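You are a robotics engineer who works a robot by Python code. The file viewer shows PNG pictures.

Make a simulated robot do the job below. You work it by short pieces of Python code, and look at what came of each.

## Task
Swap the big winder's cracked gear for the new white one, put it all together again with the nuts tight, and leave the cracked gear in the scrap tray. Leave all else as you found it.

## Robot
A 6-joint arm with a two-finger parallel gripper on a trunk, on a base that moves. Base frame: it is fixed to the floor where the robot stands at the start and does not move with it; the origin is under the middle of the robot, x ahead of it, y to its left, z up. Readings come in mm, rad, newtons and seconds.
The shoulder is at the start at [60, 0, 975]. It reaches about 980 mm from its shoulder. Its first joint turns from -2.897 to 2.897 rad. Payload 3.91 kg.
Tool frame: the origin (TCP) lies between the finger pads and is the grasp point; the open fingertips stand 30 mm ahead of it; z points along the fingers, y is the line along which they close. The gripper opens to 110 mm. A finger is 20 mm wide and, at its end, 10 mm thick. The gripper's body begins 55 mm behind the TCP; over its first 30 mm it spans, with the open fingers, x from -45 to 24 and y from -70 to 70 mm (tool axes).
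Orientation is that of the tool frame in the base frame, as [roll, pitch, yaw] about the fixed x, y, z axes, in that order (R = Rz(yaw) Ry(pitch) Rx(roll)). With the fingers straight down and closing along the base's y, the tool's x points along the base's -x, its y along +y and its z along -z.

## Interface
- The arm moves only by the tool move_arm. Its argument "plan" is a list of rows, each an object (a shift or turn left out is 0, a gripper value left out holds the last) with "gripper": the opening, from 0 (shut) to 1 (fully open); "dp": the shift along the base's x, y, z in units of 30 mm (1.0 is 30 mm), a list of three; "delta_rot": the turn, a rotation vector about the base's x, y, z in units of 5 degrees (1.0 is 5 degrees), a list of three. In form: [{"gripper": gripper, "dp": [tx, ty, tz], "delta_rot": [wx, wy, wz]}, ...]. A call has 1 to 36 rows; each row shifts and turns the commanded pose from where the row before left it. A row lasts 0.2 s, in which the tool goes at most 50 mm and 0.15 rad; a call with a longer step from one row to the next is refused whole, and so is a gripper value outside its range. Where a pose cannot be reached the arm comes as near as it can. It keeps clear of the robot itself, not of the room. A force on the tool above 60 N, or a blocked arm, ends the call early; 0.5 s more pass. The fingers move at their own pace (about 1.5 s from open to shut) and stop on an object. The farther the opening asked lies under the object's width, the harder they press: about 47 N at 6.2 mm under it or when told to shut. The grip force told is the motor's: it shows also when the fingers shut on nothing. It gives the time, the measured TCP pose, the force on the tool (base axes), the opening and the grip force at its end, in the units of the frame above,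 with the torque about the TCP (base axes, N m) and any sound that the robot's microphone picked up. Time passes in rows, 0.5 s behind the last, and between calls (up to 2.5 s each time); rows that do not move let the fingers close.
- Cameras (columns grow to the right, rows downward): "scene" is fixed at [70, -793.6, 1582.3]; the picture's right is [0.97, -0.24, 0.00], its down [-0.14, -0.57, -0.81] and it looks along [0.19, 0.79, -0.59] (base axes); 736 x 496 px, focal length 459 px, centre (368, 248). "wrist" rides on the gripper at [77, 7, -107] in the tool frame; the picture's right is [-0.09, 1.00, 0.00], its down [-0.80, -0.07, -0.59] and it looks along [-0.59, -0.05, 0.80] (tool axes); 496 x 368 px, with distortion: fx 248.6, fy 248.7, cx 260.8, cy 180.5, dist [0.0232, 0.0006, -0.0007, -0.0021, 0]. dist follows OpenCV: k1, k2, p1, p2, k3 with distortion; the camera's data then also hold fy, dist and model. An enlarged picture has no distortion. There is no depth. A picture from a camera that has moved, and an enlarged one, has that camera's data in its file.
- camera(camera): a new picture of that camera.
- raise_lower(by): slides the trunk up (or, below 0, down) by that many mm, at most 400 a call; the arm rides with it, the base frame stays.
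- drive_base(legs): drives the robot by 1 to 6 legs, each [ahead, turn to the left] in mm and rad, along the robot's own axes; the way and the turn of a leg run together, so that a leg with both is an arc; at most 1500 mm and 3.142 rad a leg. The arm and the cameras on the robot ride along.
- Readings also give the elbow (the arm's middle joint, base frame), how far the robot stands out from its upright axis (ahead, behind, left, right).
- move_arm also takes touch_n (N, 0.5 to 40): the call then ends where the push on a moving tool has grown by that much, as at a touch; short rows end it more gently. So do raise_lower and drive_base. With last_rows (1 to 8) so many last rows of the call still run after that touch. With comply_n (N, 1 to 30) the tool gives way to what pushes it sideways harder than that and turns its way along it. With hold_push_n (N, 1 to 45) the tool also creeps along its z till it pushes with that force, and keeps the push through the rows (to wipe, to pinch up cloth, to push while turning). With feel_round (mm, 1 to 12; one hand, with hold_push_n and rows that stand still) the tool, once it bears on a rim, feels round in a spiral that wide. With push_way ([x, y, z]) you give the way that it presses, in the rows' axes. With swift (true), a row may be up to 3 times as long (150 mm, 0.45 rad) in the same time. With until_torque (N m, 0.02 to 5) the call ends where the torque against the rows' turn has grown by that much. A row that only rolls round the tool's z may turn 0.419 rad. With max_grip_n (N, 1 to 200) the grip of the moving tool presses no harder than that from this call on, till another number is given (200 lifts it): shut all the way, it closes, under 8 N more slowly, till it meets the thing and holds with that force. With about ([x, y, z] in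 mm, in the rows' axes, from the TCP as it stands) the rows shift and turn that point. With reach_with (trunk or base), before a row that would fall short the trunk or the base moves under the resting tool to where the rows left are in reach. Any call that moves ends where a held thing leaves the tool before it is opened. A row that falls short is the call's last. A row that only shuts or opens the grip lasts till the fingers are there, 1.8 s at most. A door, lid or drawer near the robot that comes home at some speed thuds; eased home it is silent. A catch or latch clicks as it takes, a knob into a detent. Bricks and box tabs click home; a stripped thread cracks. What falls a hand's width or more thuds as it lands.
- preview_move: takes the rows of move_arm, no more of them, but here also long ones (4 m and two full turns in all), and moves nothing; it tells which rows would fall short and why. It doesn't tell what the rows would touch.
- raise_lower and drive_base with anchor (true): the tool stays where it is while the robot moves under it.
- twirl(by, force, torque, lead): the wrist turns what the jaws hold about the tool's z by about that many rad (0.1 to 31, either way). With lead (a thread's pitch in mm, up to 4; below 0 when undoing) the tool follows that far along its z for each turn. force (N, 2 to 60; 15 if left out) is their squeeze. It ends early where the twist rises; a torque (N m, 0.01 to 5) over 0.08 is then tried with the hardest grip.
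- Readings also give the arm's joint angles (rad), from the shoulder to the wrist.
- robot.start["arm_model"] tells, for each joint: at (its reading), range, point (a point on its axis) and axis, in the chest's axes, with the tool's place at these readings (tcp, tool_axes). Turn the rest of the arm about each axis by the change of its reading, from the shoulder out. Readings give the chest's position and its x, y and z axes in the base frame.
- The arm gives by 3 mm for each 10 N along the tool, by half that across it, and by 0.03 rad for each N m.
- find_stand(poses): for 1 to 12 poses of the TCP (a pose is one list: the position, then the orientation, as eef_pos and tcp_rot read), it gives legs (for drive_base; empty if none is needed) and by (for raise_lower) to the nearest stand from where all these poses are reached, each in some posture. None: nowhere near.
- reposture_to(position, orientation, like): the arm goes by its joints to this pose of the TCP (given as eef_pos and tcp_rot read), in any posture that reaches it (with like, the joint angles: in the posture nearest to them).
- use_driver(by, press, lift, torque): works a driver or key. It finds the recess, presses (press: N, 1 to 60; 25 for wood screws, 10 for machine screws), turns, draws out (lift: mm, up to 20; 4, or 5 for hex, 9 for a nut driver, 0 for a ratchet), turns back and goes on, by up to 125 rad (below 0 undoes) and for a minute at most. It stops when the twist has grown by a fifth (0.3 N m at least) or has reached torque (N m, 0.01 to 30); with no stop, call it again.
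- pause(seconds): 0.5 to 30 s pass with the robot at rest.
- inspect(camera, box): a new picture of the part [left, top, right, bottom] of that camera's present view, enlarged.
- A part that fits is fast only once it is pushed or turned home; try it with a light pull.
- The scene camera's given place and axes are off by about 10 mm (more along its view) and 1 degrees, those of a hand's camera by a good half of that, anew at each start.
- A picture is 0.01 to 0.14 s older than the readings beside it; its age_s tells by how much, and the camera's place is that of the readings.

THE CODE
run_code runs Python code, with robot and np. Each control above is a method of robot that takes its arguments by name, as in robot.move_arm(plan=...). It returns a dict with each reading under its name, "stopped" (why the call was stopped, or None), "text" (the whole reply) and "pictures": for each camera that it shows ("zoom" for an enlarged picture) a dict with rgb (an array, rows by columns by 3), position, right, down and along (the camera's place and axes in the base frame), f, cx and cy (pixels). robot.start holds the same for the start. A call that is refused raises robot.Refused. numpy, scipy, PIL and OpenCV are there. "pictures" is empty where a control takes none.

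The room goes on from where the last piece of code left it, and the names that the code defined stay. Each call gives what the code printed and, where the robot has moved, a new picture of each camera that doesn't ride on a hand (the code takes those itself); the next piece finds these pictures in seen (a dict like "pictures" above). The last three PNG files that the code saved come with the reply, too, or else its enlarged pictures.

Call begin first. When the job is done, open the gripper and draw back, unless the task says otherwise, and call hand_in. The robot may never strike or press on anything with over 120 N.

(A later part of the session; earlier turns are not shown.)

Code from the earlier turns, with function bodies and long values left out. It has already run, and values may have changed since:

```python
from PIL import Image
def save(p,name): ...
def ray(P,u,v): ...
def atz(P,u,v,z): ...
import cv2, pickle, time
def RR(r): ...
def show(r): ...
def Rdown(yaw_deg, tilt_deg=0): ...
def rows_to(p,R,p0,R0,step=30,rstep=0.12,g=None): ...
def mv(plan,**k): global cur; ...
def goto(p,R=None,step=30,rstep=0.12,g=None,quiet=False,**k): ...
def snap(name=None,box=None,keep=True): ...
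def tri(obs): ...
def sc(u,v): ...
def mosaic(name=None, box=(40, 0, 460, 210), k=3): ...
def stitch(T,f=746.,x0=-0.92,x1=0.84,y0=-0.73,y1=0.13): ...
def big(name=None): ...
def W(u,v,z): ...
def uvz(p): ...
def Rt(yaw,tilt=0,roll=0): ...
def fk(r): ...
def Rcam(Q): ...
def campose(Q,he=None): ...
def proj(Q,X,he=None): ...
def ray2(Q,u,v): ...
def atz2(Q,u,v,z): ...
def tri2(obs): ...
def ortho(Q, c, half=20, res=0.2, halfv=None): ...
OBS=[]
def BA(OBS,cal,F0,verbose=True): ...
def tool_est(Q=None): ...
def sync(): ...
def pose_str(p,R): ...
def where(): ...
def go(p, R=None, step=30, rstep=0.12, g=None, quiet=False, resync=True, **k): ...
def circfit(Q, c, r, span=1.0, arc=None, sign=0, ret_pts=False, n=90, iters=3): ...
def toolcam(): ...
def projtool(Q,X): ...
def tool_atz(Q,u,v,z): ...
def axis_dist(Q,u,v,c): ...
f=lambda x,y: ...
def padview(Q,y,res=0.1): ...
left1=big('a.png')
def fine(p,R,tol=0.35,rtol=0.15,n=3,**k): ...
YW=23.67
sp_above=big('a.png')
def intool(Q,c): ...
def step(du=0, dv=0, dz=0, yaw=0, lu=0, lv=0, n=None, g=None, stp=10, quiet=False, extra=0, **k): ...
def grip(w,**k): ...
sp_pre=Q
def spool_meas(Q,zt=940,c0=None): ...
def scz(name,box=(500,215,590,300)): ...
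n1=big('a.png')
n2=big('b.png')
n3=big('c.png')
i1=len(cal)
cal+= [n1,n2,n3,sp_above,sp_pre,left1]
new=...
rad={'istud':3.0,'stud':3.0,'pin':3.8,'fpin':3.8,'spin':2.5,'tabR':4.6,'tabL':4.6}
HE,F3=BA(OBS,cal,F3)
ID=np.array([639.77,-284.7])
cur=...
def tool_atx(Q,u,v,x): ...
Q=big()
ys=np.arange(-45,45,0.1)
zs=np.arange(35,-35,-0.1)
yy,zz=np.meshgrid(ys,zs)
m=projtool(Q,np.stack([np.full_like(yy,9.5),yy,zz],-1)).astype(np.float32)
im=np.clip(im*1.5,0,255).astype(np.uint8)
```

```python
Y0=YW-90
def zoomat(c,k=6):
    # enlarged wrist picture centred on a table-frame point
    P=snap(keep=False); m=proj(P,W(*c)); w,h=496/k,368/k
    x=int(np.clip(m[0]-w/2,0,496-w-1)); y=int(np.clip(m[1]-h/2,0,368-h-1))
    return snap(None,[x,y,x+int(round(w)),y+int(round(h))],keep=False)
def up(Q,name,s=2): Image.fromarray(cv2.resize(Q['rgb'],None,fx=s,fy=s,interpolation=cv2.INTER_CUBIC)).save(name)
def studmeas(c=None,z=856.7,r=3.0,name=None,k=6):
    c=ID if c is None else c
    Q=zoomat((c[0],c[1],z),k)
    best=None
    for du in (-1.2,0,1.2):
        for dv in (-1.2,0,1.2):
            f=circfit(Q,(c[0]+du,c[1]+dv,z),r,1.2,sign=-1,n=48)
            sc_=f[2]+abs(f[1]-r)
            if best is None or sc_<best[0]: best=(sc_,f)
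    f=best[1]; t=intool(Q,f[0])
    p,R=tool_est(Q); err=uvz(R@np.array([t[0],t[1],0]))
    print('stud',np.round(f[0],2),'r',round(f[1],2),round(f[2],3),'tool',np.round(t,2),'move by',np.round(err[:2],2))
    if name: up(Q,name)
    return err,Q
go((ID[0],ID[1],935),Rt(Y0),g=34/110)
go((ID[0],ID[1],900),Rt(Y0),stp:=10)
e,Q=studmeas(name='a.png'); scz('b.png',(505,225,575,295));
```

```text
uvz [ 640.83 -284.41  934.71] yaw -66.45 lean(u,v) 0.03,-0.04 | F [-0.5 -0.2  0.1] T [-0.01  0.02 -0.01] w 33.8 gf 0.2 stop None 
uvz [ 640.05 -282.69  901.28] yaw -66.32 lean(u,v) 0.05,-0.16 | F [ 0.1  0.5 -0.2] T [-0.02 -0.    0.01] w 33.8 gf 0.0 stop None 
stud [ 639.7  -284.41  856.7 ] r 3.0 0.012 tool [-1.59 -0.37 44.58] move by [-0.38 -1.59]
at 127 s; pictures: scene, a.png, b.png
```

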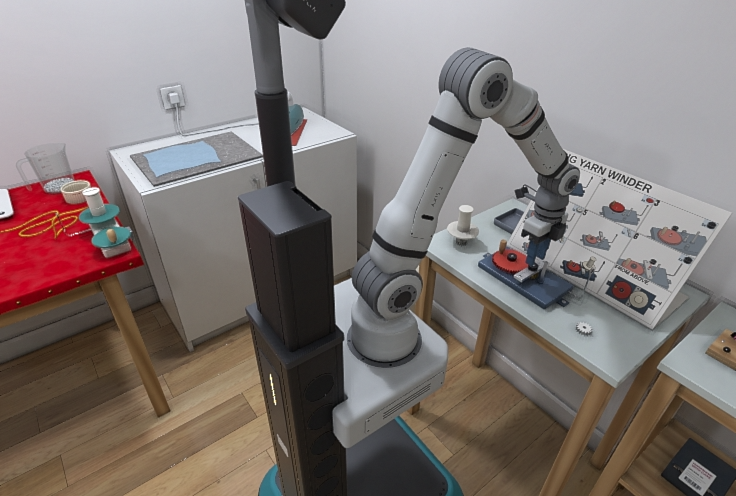

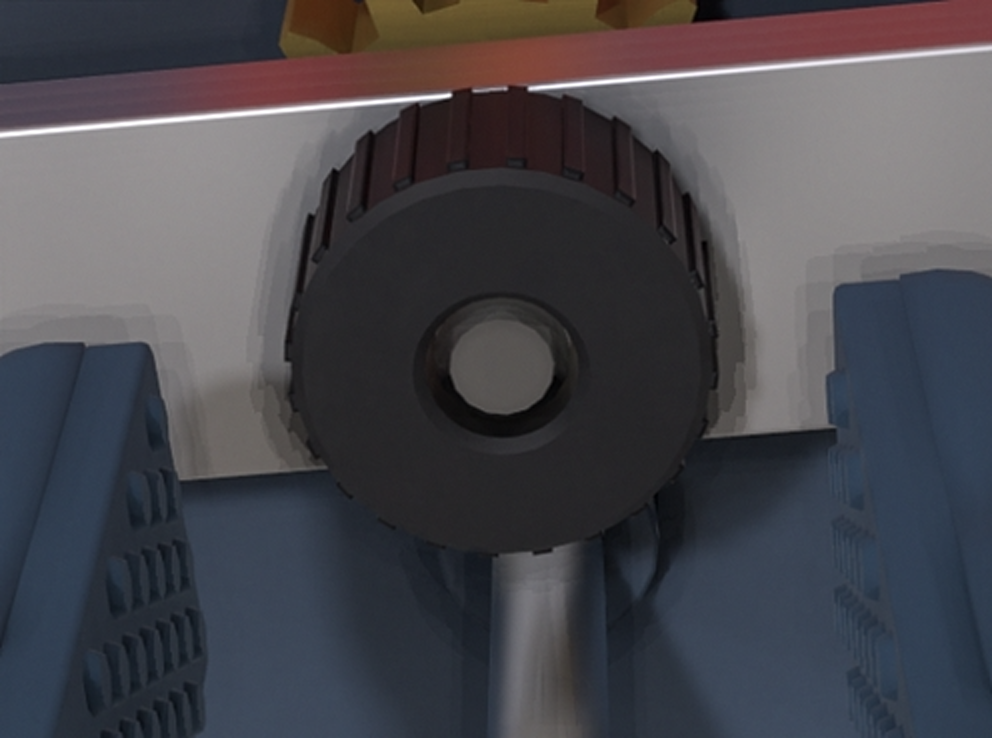

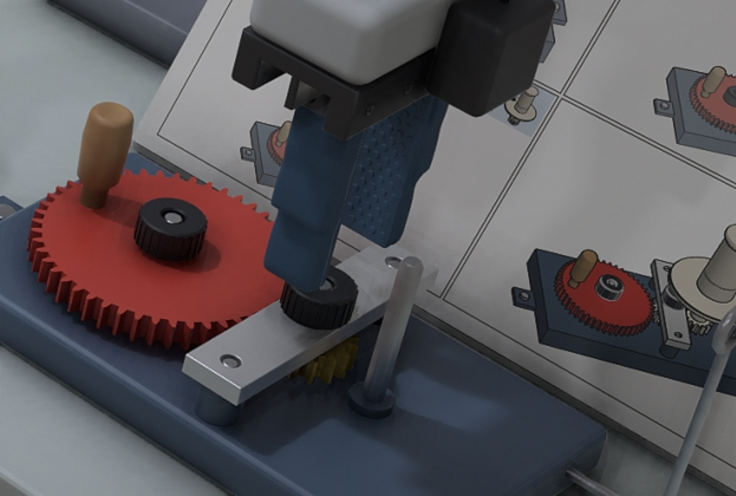

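```python
step(e[0],e[1],-23.3,stp=4,touch_n=6)
e,Q=studmeas()
step(yaw=-45,touch_n=6)
e,Q=studmeas(name='a.png'); scz('b.png',(505,225,575,295));
```

```text
uvz [ 639.3  -285.9   875.82] yaw -66.39 lean(u,v) 0.05,-0.05 | F [ 0.1 -0.4 -0.4] T [-0.01  0.   -0.03] w 33.8 gf 0.1 stop None 
   eef [ 637.4 -286.3  876.6] fk uvz [ 637.97 -287.58  874.98] yaw -66.31 lean(u,v) -0.16,-0.05
stud [ 640.44 -284.21  856.7 ] r 2.96 0.01 tool [ 1.71  1.11 19.12] move by [1.12 1.7 ]
uvz [ 640.49 -286.45  876.53] yaw -111.26 lean(u,v) -0.16,0.00 | F [ 0.3 -0.5  0.4] T [-0.02 -0.01  0.  ] w 33.8 gf 0.1 stop None 
   eef [ 639.1 -286.4  876. ] fk uvz [ 639.9  -286.67  876.2 ] yaw -111.26 lean(u,v) -0.09,0.01
stud [ 639.77 -285.44  856.7 ] r 2.98 0.011 tool [ 0.24 -1.18 19.83] move by [-0.66  1.01]
at 130 s; pictures: scene, a.png, b.png
```

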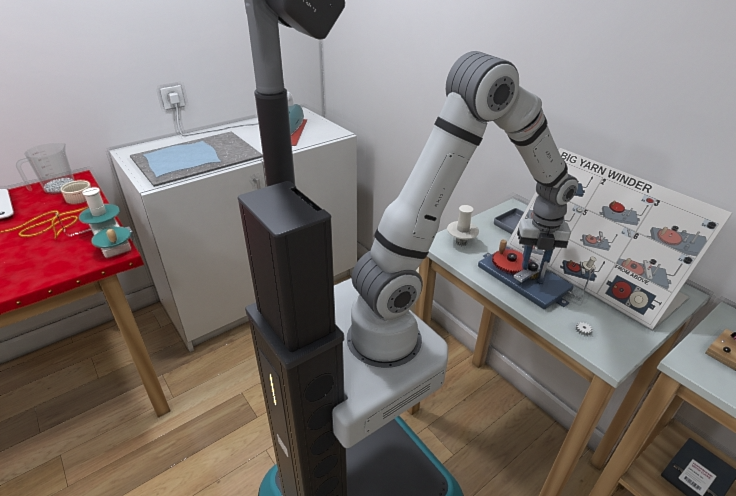

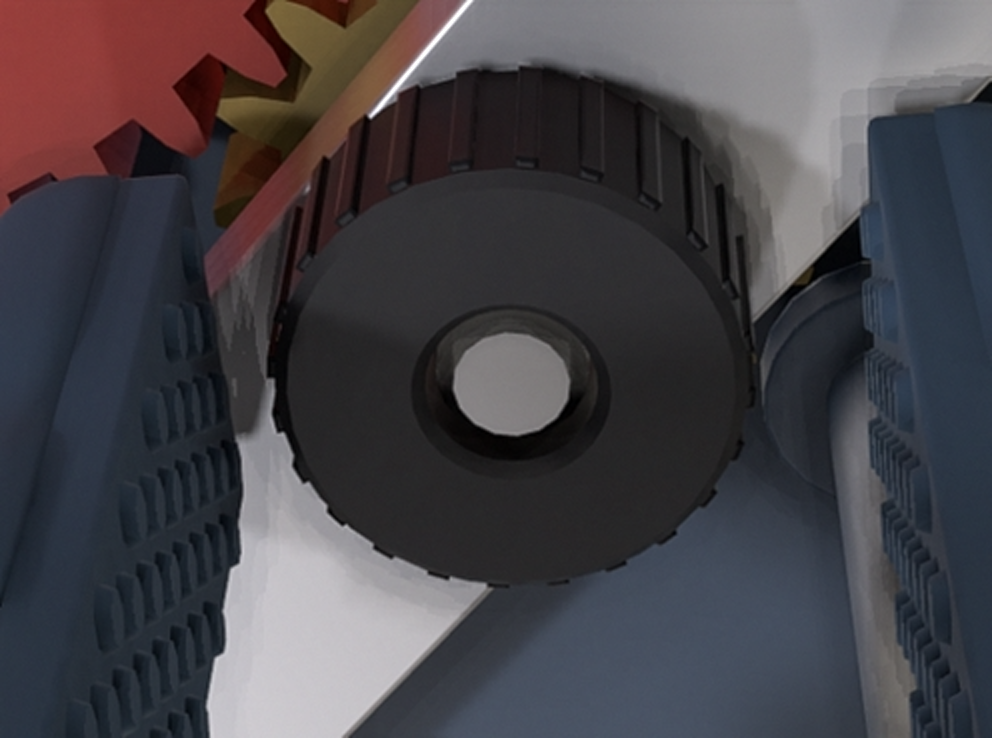

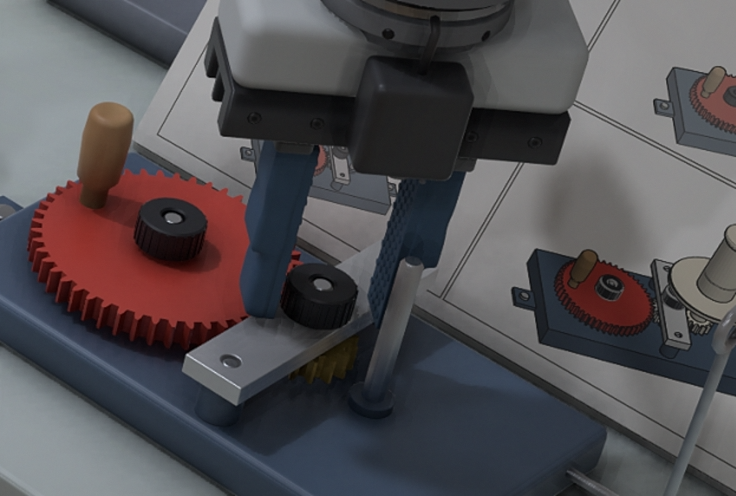

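```python
step(-0.2,0.8,0.8,extra=1)
e,Q=studmeas()
grip(0,max_grip_n=45)
nutA=zoomat((ID[0],ID[1],856)); up(nutA,'a.png')
for i in range(8):
    r=step(yaw=1.0,quiet=True); print(i,np.round(np.degrees(r['joint angles'][6]),2),r['wrist_torque'],r['contact_force'],r['grip_width'])
where(); Q=zoomat((ID[0],ID[1],856)); up(Q,'b.png')
```

```text
uvz [ 639.32 -285.56  876.48] yaw -111.17 lean(u,v) -0.08,-0.04 | F [ 0.  -0.4  0.4] T [-0.01  0.01  0.  ] w 33.8 gf 0.0 stop None 
   eef [ 639.3 -286.4  876.9] fk uvz [ 638.8  -286.48  876.16] yaw -111.20 lean(u,v) -0.20,0.03
stud [ 639.72 -284.9   856.7 ] r 2.96 0.011 tool [ 0.78 -0.18 19.78] move by [0.43 0.68]
uvz [ 639.37 -284.41  876.91] yaw -111.20 lean(u,v) 0.21,-0.20 | F [-2.2  1.4  0.6] T [-0.02 -0.07  0.  ] w 22.5 gf 46.9 stop None 
0 126.28 [-0.03, -0.01, -0.17] [-1.0, 0.6, -0.4] 22.5
1 125.48 [-0.03, 0.03, -0.17] [-0.4, 0.2, 0.7] 22.5
2 124.27 [0.02, -0.03, -0.14] [-0.1, 0.3, 0.1] 22.5
3 123.47 [-0.02, -0.02, -0.14] [-0.2, -0.1, 3.2] 22.5
4 122.21 [-0.02, 0.03, -0.16] [-0.6, -0.2, 3.5] 22.5
5 121.41 [-0.02, 0.05, -0.18] [-0.8, -0.4, 3.1] 22.5
6 120.21 [0.0, 0.0, -0.12] [-1.6, 0.2, 2.9] 22.5
7 119.4 [0.01, 0.03, -0.1] [-0.9, -0.4, 3.9] 22.5
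uvz [ 639.4  -284.28  877.99] yaw -103.60 lean(u,v) 0.30,-0.31 | F [-1.   0.   3.9] T [ 0.02  0.02 -0.1 ] w 22.5 gf 46.8 stop None
at 135 s; pictures: scene, a.png, b.png
```

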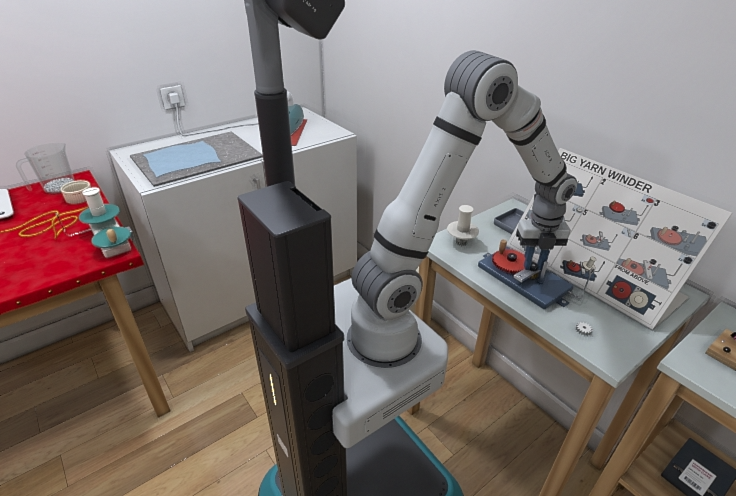

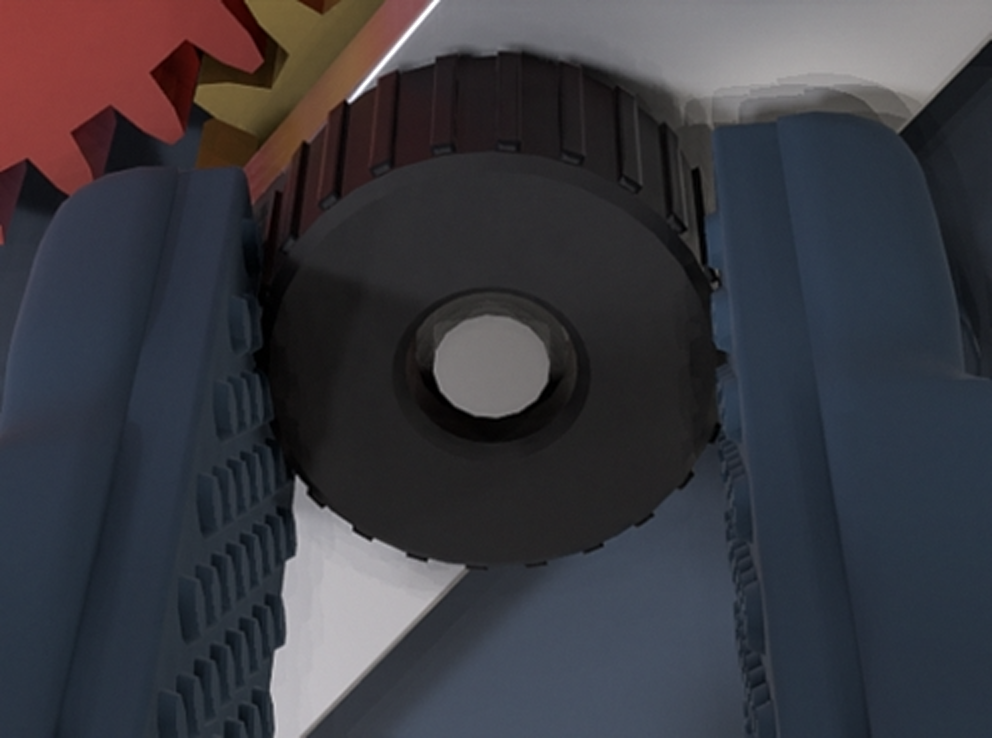

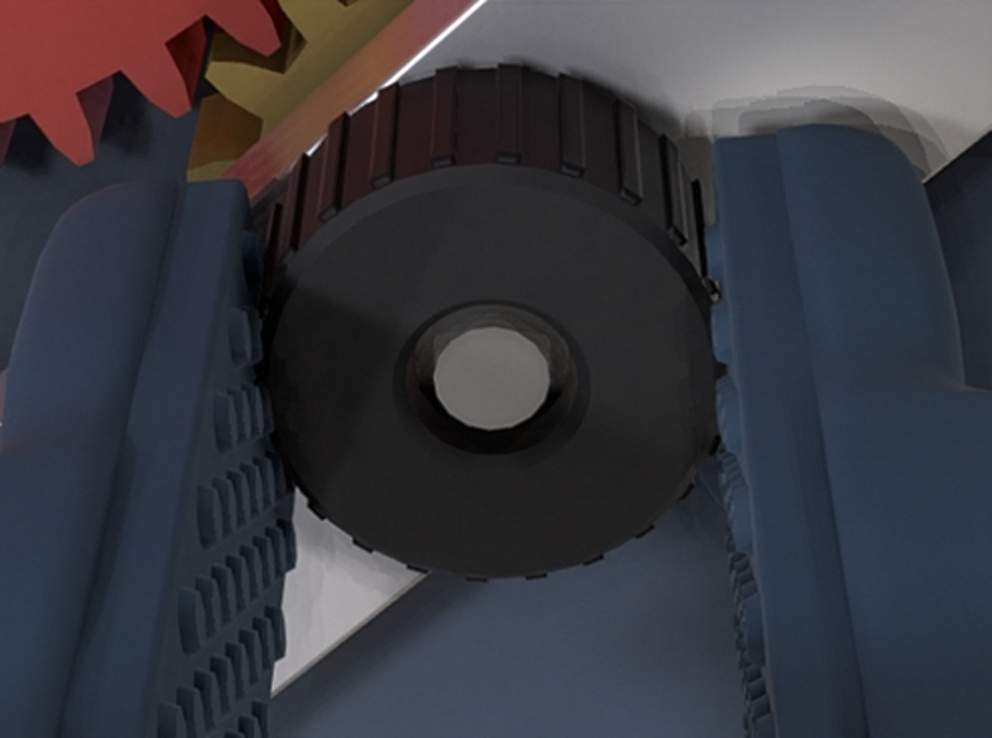

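```python
tot=8
for d in [3,3,3,3,5,5,10,10,20,20]:
    r=step(yaw=d,dz=d/360*1.25,quiet=True); tot+=d; print(tot,np.round(np.degrees(r['joint angles'][6]),2),r['wrist_torque'],r['contact_force'],r['grip_width'])
where(); Q=zoomat((ID[0],ID[1],856)); up(Q,'a.png')
grip(31)
e,Q=studmeas(name='b.png')
```

```text
11 116.31 [0.02, -0.04, -0.13] [-1.1, 0.0, 0.5] 22.5
14 113.27 [0.02, -0.05, -0.09] [0.0, -0.3, 1.7] 22.5
17 110.18 [0.02, 0.05, -0.1] [-0.7, 0.6, 1.0] 22.5
20 107.2 [0.03, 0.03, -0.1] [-1.0, -0.2, 0.6] 22.5
25 101.99 [-0.01, -0.02, -0.07] [-0.9, -1.1, 0.0] 22.5
30 96.89 [0.02, 0.0, -0.09] [0.1, -0.5, 1.1] 22.5
40 86.8 [0.0, -0.03, -0.01] [-1.1, -0.5, 3.2] 22.5
50 76.49 [0.01, 0.07, -0.01] [1.6, -1.1, 3.4] 22.5
70 56.61 [-0.05, 0.08, -0.04] [3.2, 2.8, 3.0] 22.5
90 36.38 [0.0, 0.1, -0.04] [3.0, 2.7, 3.2] 22.5
uvz [ 639.54 -285.58  879.11] yaw -21.21 lean(u,v) 0.28,0.09 | F [3.8 1.2 3.2] T [ 0.04  0.09 -0.04] w 22.5 gf 47.3 stop None 
uvz [ 639.74 -285.56  878.9 ] yaw -21.18 lean(u,v) 0.26,0.08 | F [-0.5 -0.4  0.1] T [ 0.01  0.01 -0.01] w 30.9 gf 0.0 stop None 
stud [ 639.93 -285.5   856.7 ] r 2.99 0.011 tool [-0.05  0.09 22.2 ] move by [0.1  0.02]
at 144 s; pictures: scene, a.png, b.png
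```

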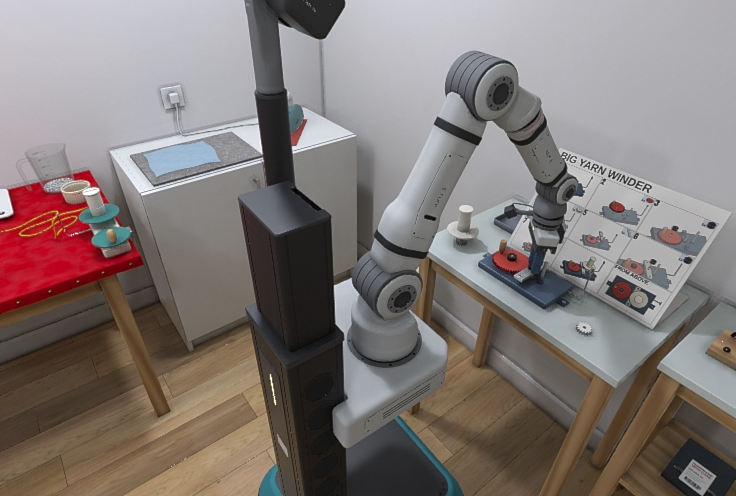

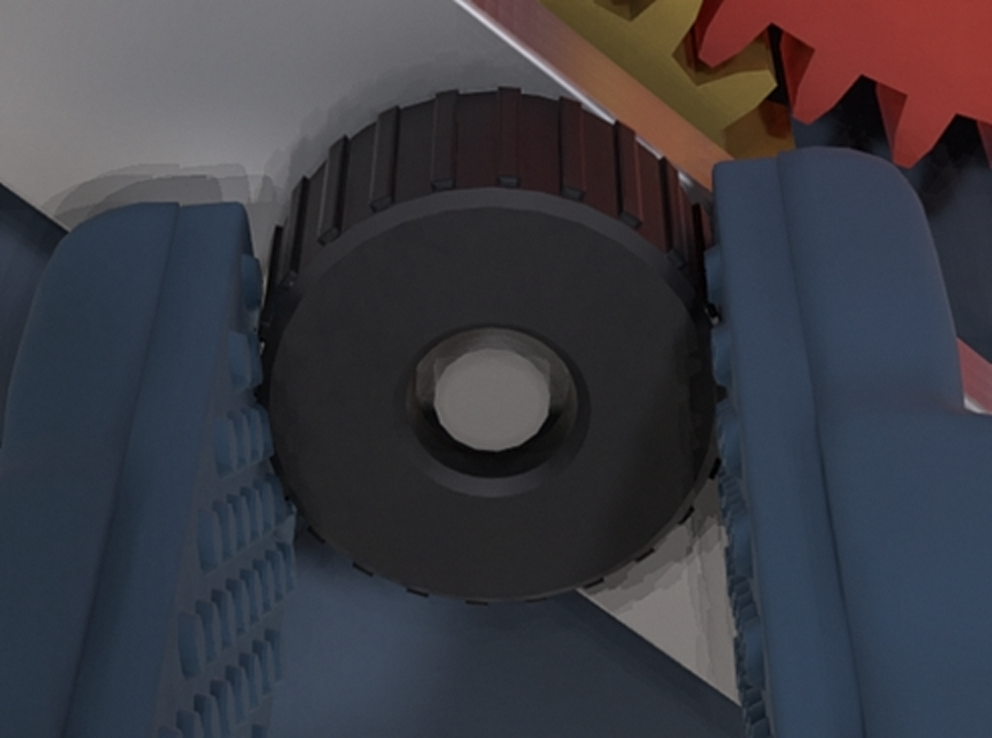

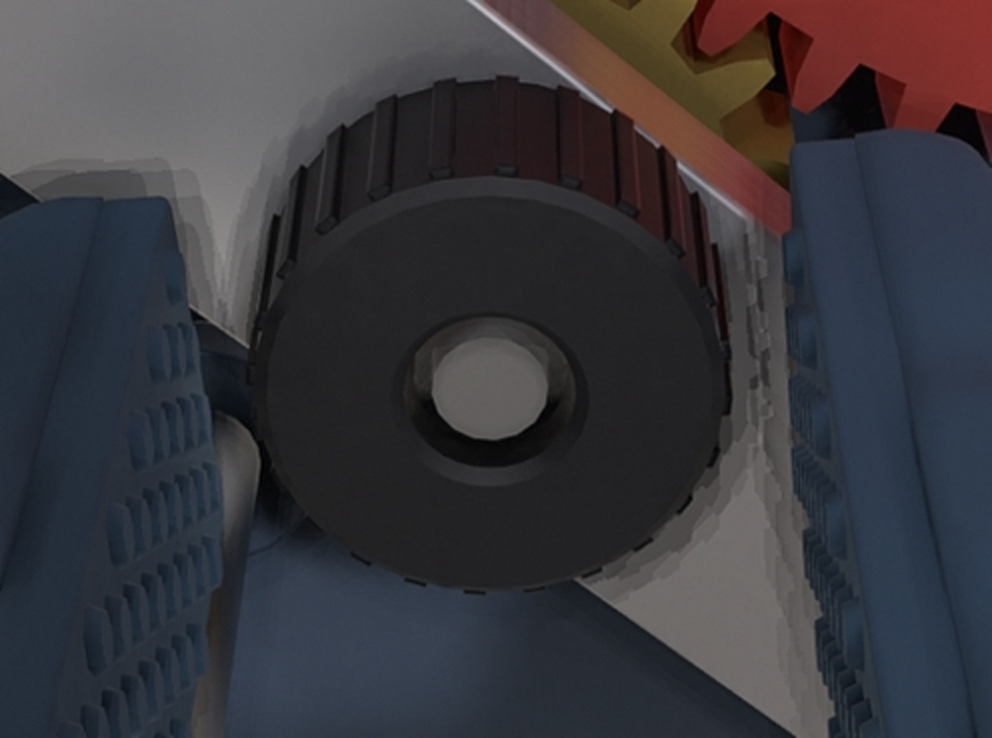

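```python
def nutz(Q,zs=856.7,zn=857,c=None,verbose=True):
    c=ID if c is None else c
    best=None
    for du in (-1,0,1):
        for dv in (-1,0,1):
            f=circfit(Q,(c[0]+du,c[1]+dv,zs),3.0,1.2,sign=-1,n=48); sc_=f[2]+abs(f[1]-3)
            if best is None or sc_<best[0]: best=(sc_,f)
    s=best[1][0]
    g=circfit(Q,(s[0],s[1],zn),5.0,0.45)
    o=uvz(campose(Q)[0]); d=g[0]-o
    t=((s[:2]-o[:2])@d[:2])/(d[:2]@d[:2]); z=(o+t*d)[2]
    if verbose: print('stud',s,round(best[1][1],2),'ring',g[0],round(g[1],2),round(g[2],3),'nut top z',round(z,2))
    return z
nutz(nutA); nutz(Q,zn=857.7)
```

```text
stud [ 640.311 -284.032  856.7  ] 2.95 ring [ 639.855 -284.348  857.   ] 4.9 0.063 nut top z 857.99
stud [ 639.934 -285.502  856.7  ] 2.99 ring [ 640.135 -285.733  857.7  ] 4.93 0.056 nut top z 858.24
at 144 s; pictures: none, as the robot has not moved
```

```python
Z0=dict(dp=[0,0,0])
def mf(r):
    return np.array(r.get('mean force',r['contact_force']))
def turn(deg,dz=0,n=None,**k):
    n=n or int(np.ceil(abs(deg)/22.6))
    return mv([dict(dp=[0,0,dz/n/30],delta_rot=[0,0,deg/n/5]) for _ in range(n)]+[Z0]*3,**k)
turned=90
def undo_stroke(lead=2.0):
    global turned
    r=turn(-90)
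    if r['stopped'] or np.linalg.norm(mf(r))>2.5: print('!!',r['stopped'],mf(r)); return 'err'
    mv([dict(gripper=0)],max_grip_n=30); r=mv([Z0]*3); f0=mf(r); w=r['grip_width']
    r=turn(90,lead/4); f1=mf(r); turned+=90; T=r['wrist_torque']
    if r['stopped']: print(r['stopped']); return 'err'
    r=mv([dict(dp=[0,0,1.25/30])]*2+[Z0]*3); f2=mf(r); z2=fk(r)[0][2]
    free=f2[2]>-2 and f2[2]-f1[2]>-2
    print(turned,'w',w,'F',f0,f1,f2,'T',T[2],'z',round(z2,1),'FREE?' if free else '')
    if free: return 'free'
    mv([dict(dp=[0,0,-1.25/30])]*2)
    mv([dict(gripper=31/110)])
    return 'ok'
for i in range(3):
    s=undo_stroke()
    if s!='ok': break
where(); Q=zoomat((ID[0],ID[1],858)); up(Q,'a.png'); scz('b.png',(505,225,575,295));
```

```text
180 w 22.4 F [-0.62 -0.05  0.8 ] [3.38 2.44 0.46] [ 3.58  2.44 -4.61] T -0.03 z 877.5 
270 w 23.0 F [0.57 2.94 0.41] [2.76 2.48 0.81] [ 2.97  2.11 -6.7 ] T -0.01 z 878.0 
360 w 22.2 F [-0.59 -0.29  0.72] [2.9  2.65 0.6 ] [ 3.84  2.13 -6.76] T 0.06 z 877.9 
uvz [ 640.8  -285.54  878.57] yaw -20.51 lean(u,v) 0.25,0.11 | F [ 0.3  0.9 -0.4] T [ 0.03 -0.01  0.03] w 31.5 gf 0.1 stop None
at 165 s; pictures: scene, a.png, b.png
```

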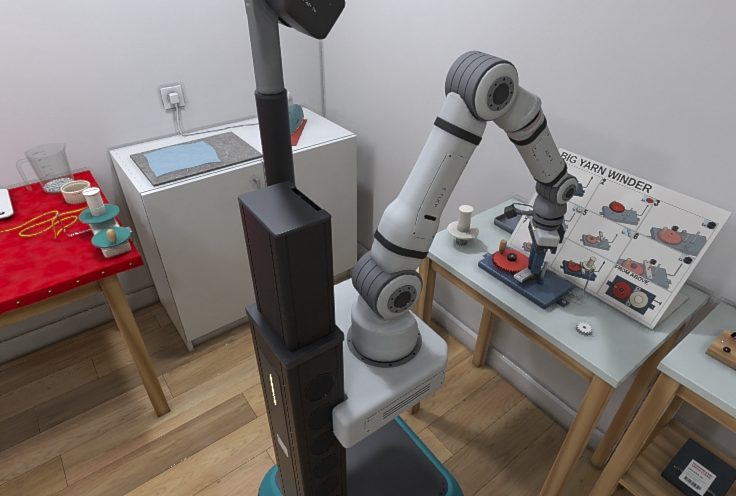

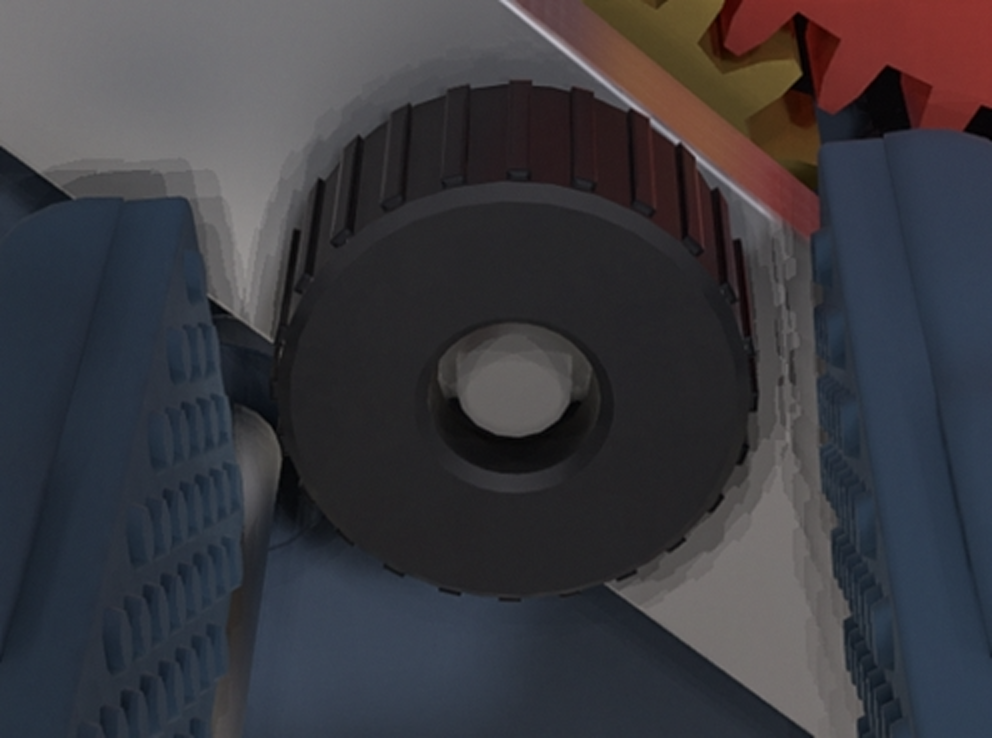

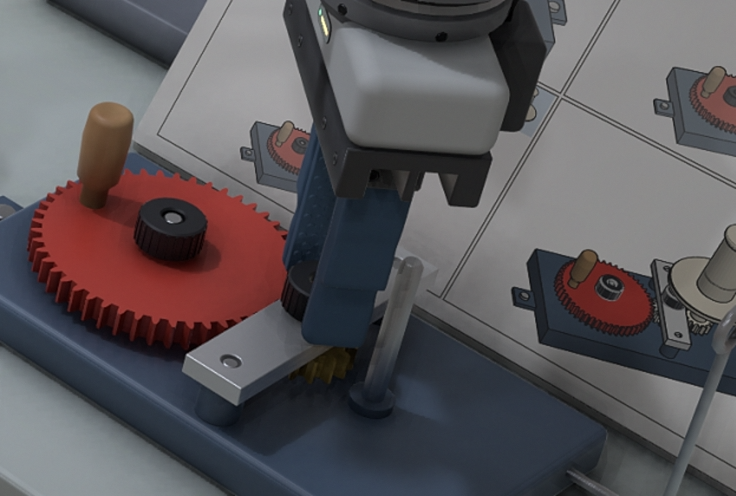

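```python
step(dz=-0.6,quiet=True)
for i in range(12):
    s=undo_stroke(1.25)
    if s!='ok': break
where(); Q=zoomat((ID[0],ID[1],860)); up(Q,'a.png'); scz('b.png',(505,225,575,295));
```

```text
450 w 23.2 F [-0.92 -0.13  0.  ] [ 0.07  3.24 -3.  ] [-0.09  2.57 -7.81] T -0.02 z 876.4 
540 w 22.1 F [-0.45 -0.17  0.96] [3.41 2.49 0.27] [ 3.74  2.09 -4.57] T -0.01 z 878.7 
630 w 23.1 F [-0.18 -0.13  0.97] [3.42 2.22 0.5 ] [ 3.55  1.91 -4.63] T -0.03 z 878.8 
720 w 22.3 F [-0.53  0.21  0.56] [3.55 3.55 0.28] [ 3.44  2.43 -4.75] T 0.0 z 879.6 
810 w 23.2 F [0.28 2.96 0.56] [2.94 2.85 0.55] [ 3.81  2.47 -4.62] T -0.03 z 880.3 
900 w 22.3 F [-0.63  2.8   0.39] [2.6  2.84 0.24] [ 3.02  2.45 -4.47] T 0.04 z 880.5 
990 w 23.3 F [-0.99 -0.42 -0.03] [ 2.99  2.68 -0.68] [ 3.42  2.3  -7.66] T -0.04 z 880.6 
1080 w 22.4 F [ 0.03 -0.04  1.1 ] [2.97 2.53 0.17] [ 2.68  1.71 -7.37] T 0.02 z 881.0 
1170 w 23.1 F [-0.75 -0.17  0.27] [5.24 1.15 2.64] [ 5.14  0.88 -5.24] T -0.05 z 882.7 
1260 w 22.1 F [-0.45 -0.28  0.56] [3.14 2.38 0.19] [ 3.13  1.95 -4.33] T -0.01 z 881.9 
1350 w 23.0 F [-1.09 -0.66 -0.29] [ 2.43  2.74 -3.38] [ 2.87  2.28 -8.1 ] T -0.07 z 881.0 
1440 w 22.0 F [-0.47 -0.27  0.5 ] [3.25 2.2  0.16] [ 2.44  1.93 -0.66] T 0.0 z 885.7 FREE?
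uvz [ 638.66 -287.05  885.27] yaw -21.11 lean(u,v) 0.61,0.12 | F [ 2.8  1.3 -1.3] T [ 0.03 -0.11 -0.03] w 22.0 gf 26.3 stop None
at 256 s; pictures: scene, a.png, b.png
```

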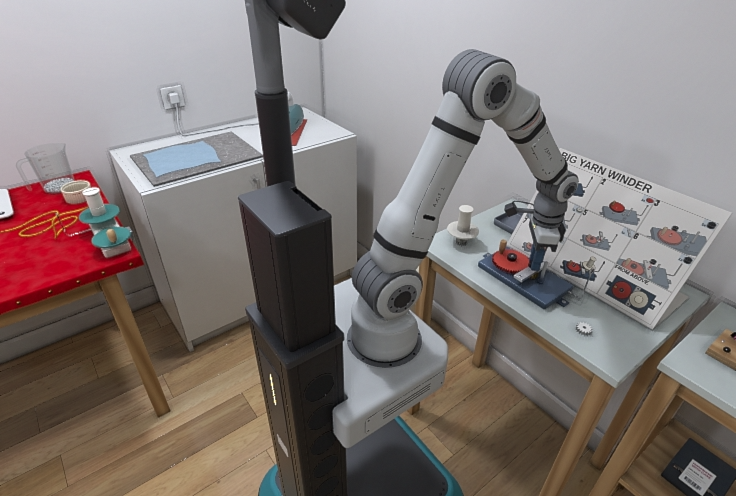

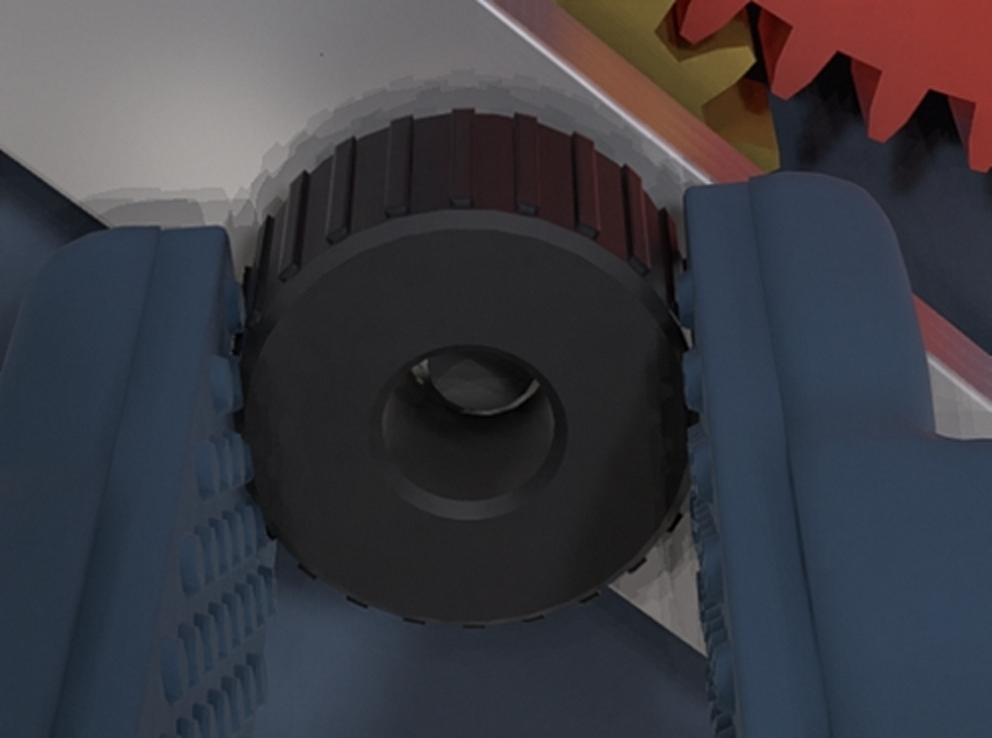

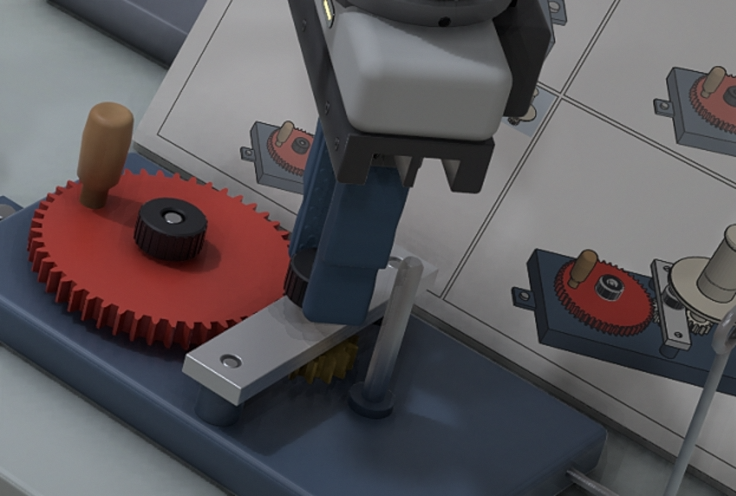

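```python
nut_free_r=cur; nut_free_Q=Q
r=step(dz=12,stp=1.5,touch_n=6)
if not r['stopped']: r=step(dz=35,stp=6,touch_n=6)
Q=big('a.png'); scz('b.png',(505,225,575,295));
```

```text
uvz [ 637.9  -285.08  896.95] yaw -21.35 lean(u,v) 0.43,0.18 | F [ 0.3  0.3 -0.3] T [-0.03  0.01  0.  ] w 22.0 gf 26.2 stop None 
   eef [ 638.8 -286.6  896.5] fk uvz [ 637.82 -285.17  897.53] yaw -21.31 lean(u,v) 0.39,0.06
uvz [ 638.71 -284.81  930.88] yaw -21.31 lean(u,v) 0.51,0.22 | F [ 0.2 -0.2 -0.6] T [0.01 0.02 0.02] w 22.0 gf 26.5 stop None 
   eef [ 639.3 -286.7  930.9] fk uvz [ 638.17 -284.27  931.75] yaw -21.19 lean(u,v) 0.34,0.08
at 259 s; pictures: scene, a.png, b.png
```

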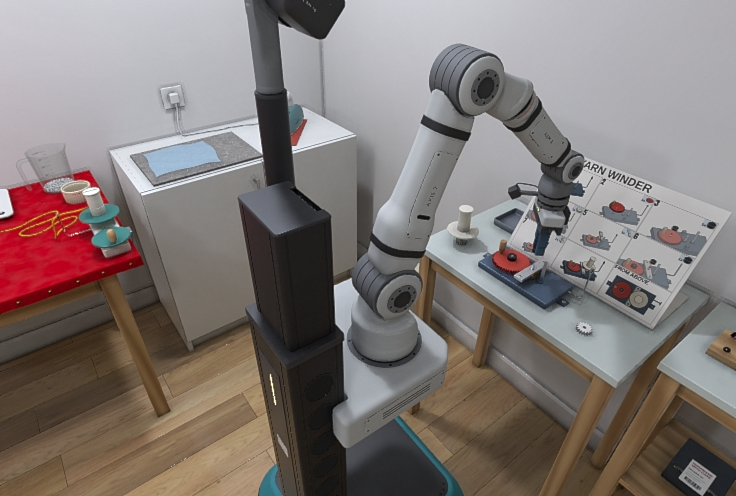

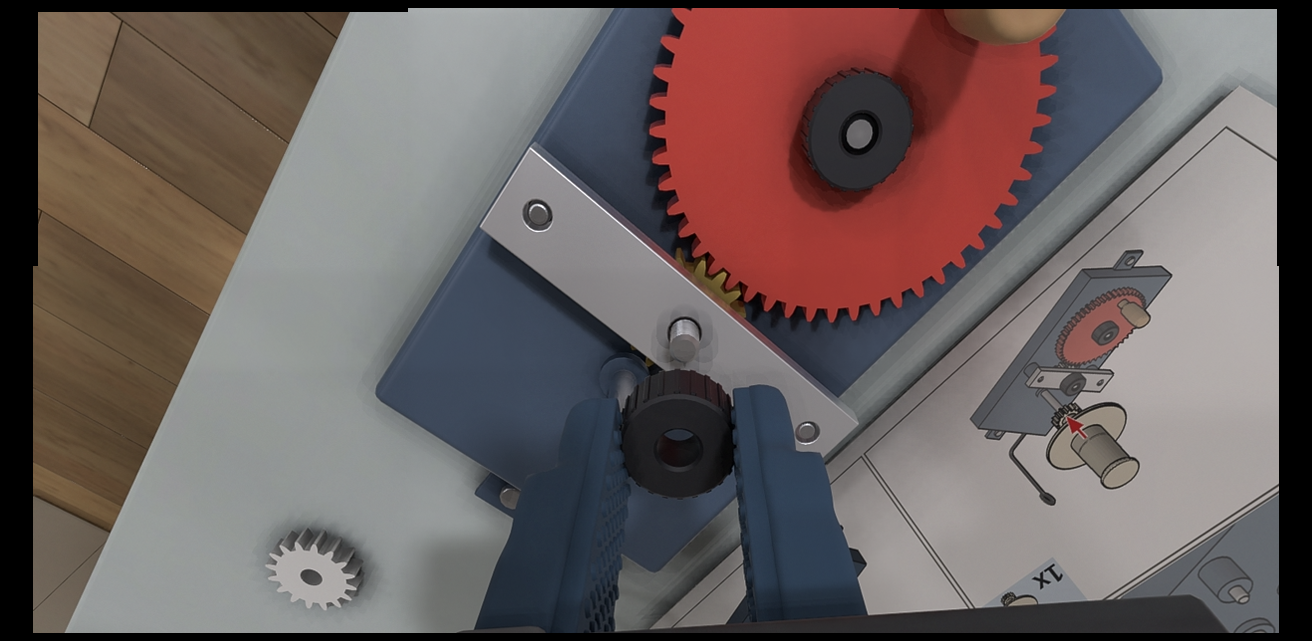

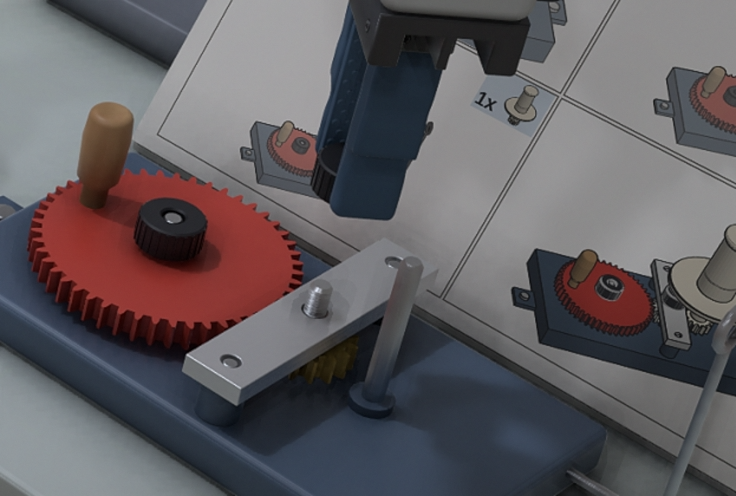

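```python
nut_hand_Q=zoomat(uvz(tool_est()[0])+np.array([0,0,-20]))
go((558,-400,932),Rt(YW),stp:=20)
go((558,-400,842),Rt(YW),stp:=15)
r=step(dz=-14,stp=1,touch_n=3)
nut_set_r=cur
Q=zoomat((558,-400,812)); up(Q,'a.png')
```

```text
uvz [ 556.74 -401.41  932.81] yaw 23.59 lean(u,v) -0.14,-0.25 | F [-0.2 -0.  -0.3] T [-0.02 -0.02 -0.04] w 22.0 gf 26.4 stop None 
uvz [ 558.83 -398.15  840.59] yaw 23.99 lean(u,v) -0.01,-0.30 | F [-0.4  0.5 -1.2] T [0.01 0.01 0.  ] w 22.0 gf 26.4 stop None 
uvz [ 559.12 -399.68  833.96] yaw 24.02 lean(u,v) -0.02,-0.19 | F [-0.7  0.4  0.4] T [ 0.   -0.02 -0.01] w 22.0 gf 26.2 stop stopped in row 11: the force on the tool changed by as much as was asked; the commanded pose now lies on the row's line, as far along as the tool got 
   eef [ 559.3 -399.5  834.4] fk uvz [ 558.14 -397.69  833.76] yaw 24.05 lean(u,v) -0.15,-0.25
at 266 s; pictures: scene, a.png
```

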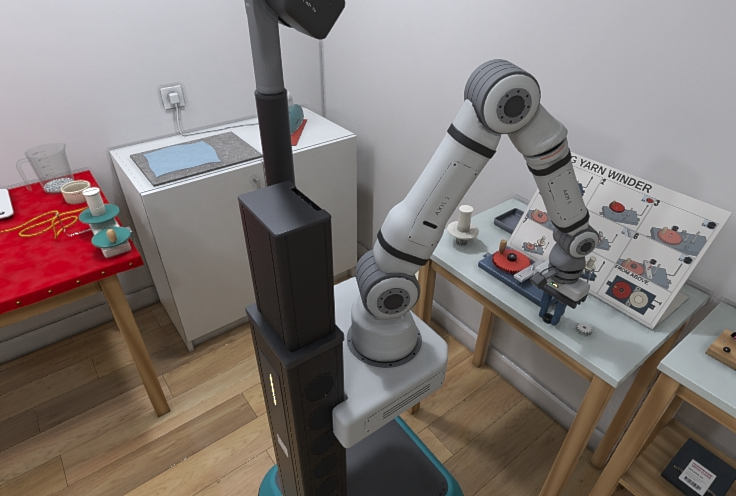

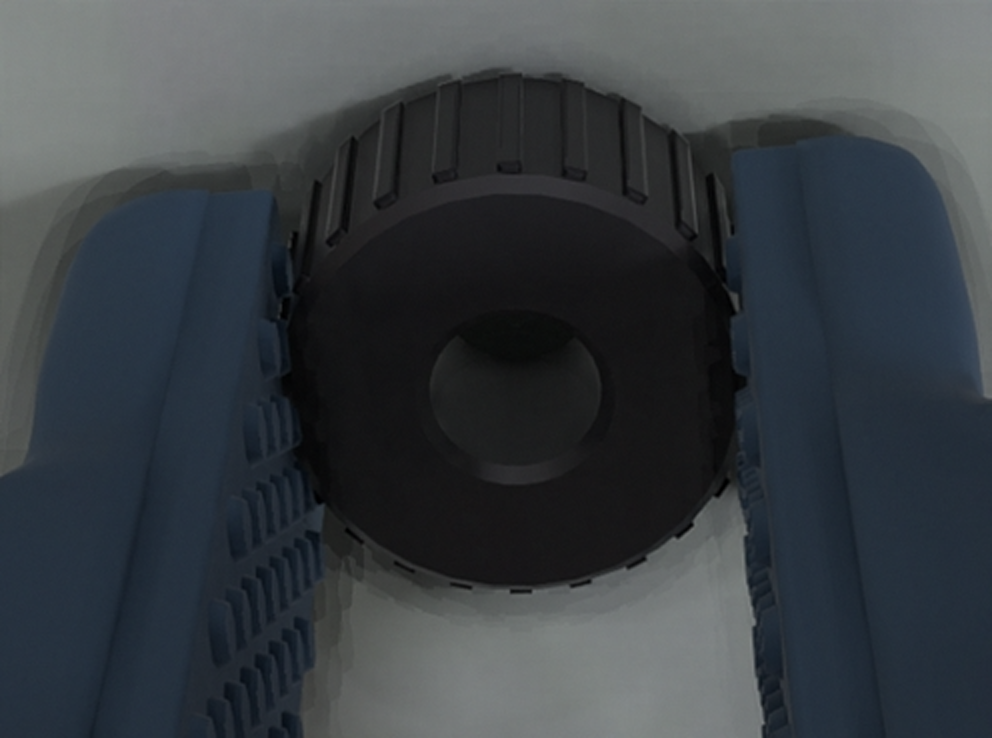

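```python
grip(34)
nut_tab_Q=zoomat((558,-400,812))
step(dz=100,stp=15,quiet=True)
go((ID[0]+22,ID[1]-0.1,935),Rt(YW),g=34/110)
go((ID[0]+22,ID[1]-0.1,890),Rt(YW),stp:=10)
e,Q=studmeas()
Q=big('a.png')
```

```text
uvz [ 559.23 -399.63  833.74] yaw 24.02 lean(u,v) -0.03,-0.19 | F [-0.1 -0.4 -0.5] T [-0.01  0.02  0.  ] w 34.4 gf 0.2 stop None 
uvz [ 660.96 -286.23  934.42] yaw 23.57 lean(u,v) 0.03,-0.08 | F [-0.5  0.3  0.6] T [-0.01  0.01 -0.01] w 34.4 gf 0.0 stop None 
uvz [ 661.24 -284.07  889.78] yaw 23.46 lean(u,v) 0.00,-0.04 | F [ 1.   1.2 -0.5] T [ 0.02  0.02 -0.01] w 34.4 gf 0.0 stop None 
stud [ 640.53 -284.92  856.7 ] r 2.98 0.165 tool [20.7  -1.01 33.07] move by [-20.71  -0.82]
at 272 s; pictures: scene, a.png
```

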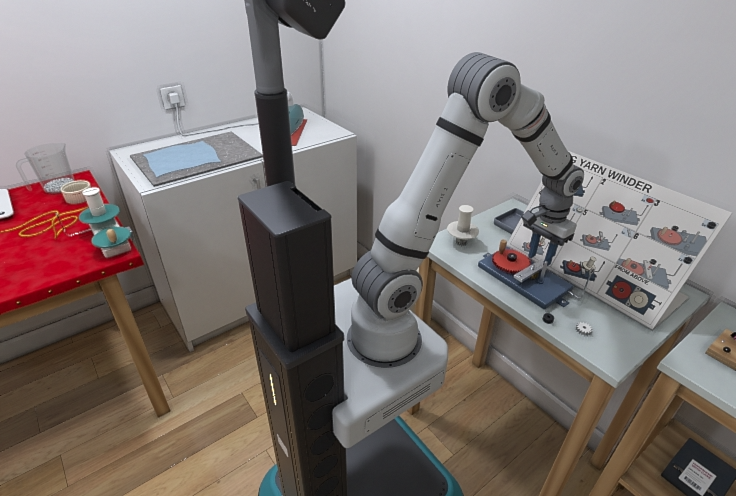

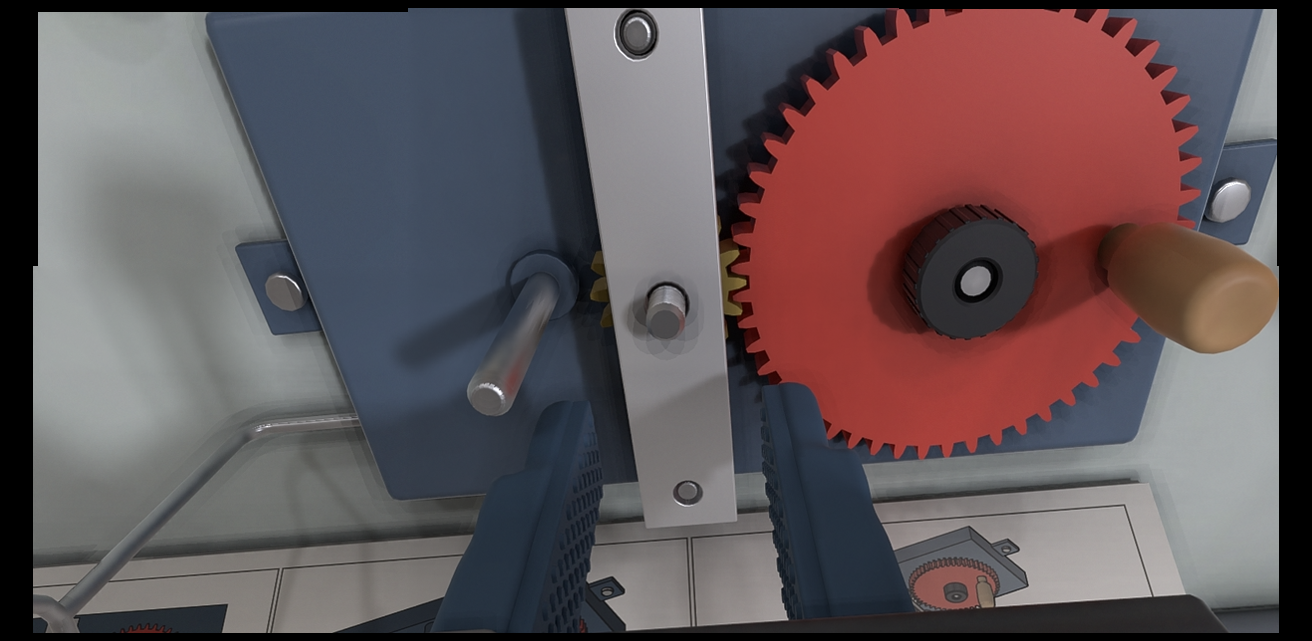

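```python
def findcirc(Q,c,r,span=0.6,search=1.2,sign=0,arc=None,n=48):
    best=None
    gs=np.arange(-search,search+1e-6,max(span,0.4)) if search>0 else [0]
    for du in gs:
        for dv in gs:
            f=circfit(Q,(c[0]+du,c[1]+dv,c[2]),r,span,sign=sign,n=n,arc=arc,iters=2); s=f[2]+0.5*abs(f[1]-r)
            if best is None or s<best[0]: best=(s,f)
    return circfit(Q,best[1][0],best[1][1],0.4,sign=sign,arc=arc)
def holes(Q,cs,r=3.75):
    out=[]
    for c in cs:
        f=findcirc(Q,c,r); t=intool(Q,f[0]); out.append(t)
        print('hole',np.round(f[0],2),'r',round(f[1],2),round(f[2],3),'tool',np.round(t,2))
    return out
step(0,-0.4,-20.5,stp=3,touch_n=5,yaw=0.2)
Q=big(); holes(Q,[F3['pin'],F3['fpin']]); save(Q,'a.png'); scz('b.png',(505,225,575,295));
```

```text
uvz [ 661.34 -284.12  869.47] yaw 23.42 lean(u,v) 0.08,0.01 | F [-0.7 -0.6  0.2] T [-0.01  0.02  0.03] w 34.4 gf 0.0 stop None 
   eef [ 663.5 -284.1  869.3] fk uvz [ 661.71 -283.99  869.89] yaw 23.47 lean(u,v) 0.01,-0.08
hole [ 591.31 -283.66  844.56] r 3.72 0.04 tool [70.07 -0.25 24.81]
hole [ 686.93 -284.18  844.62] r 3.67 0.041 tool [-25.55   0.2   24.89]
at 273 s; pictures: scene, a.png, b.png
```

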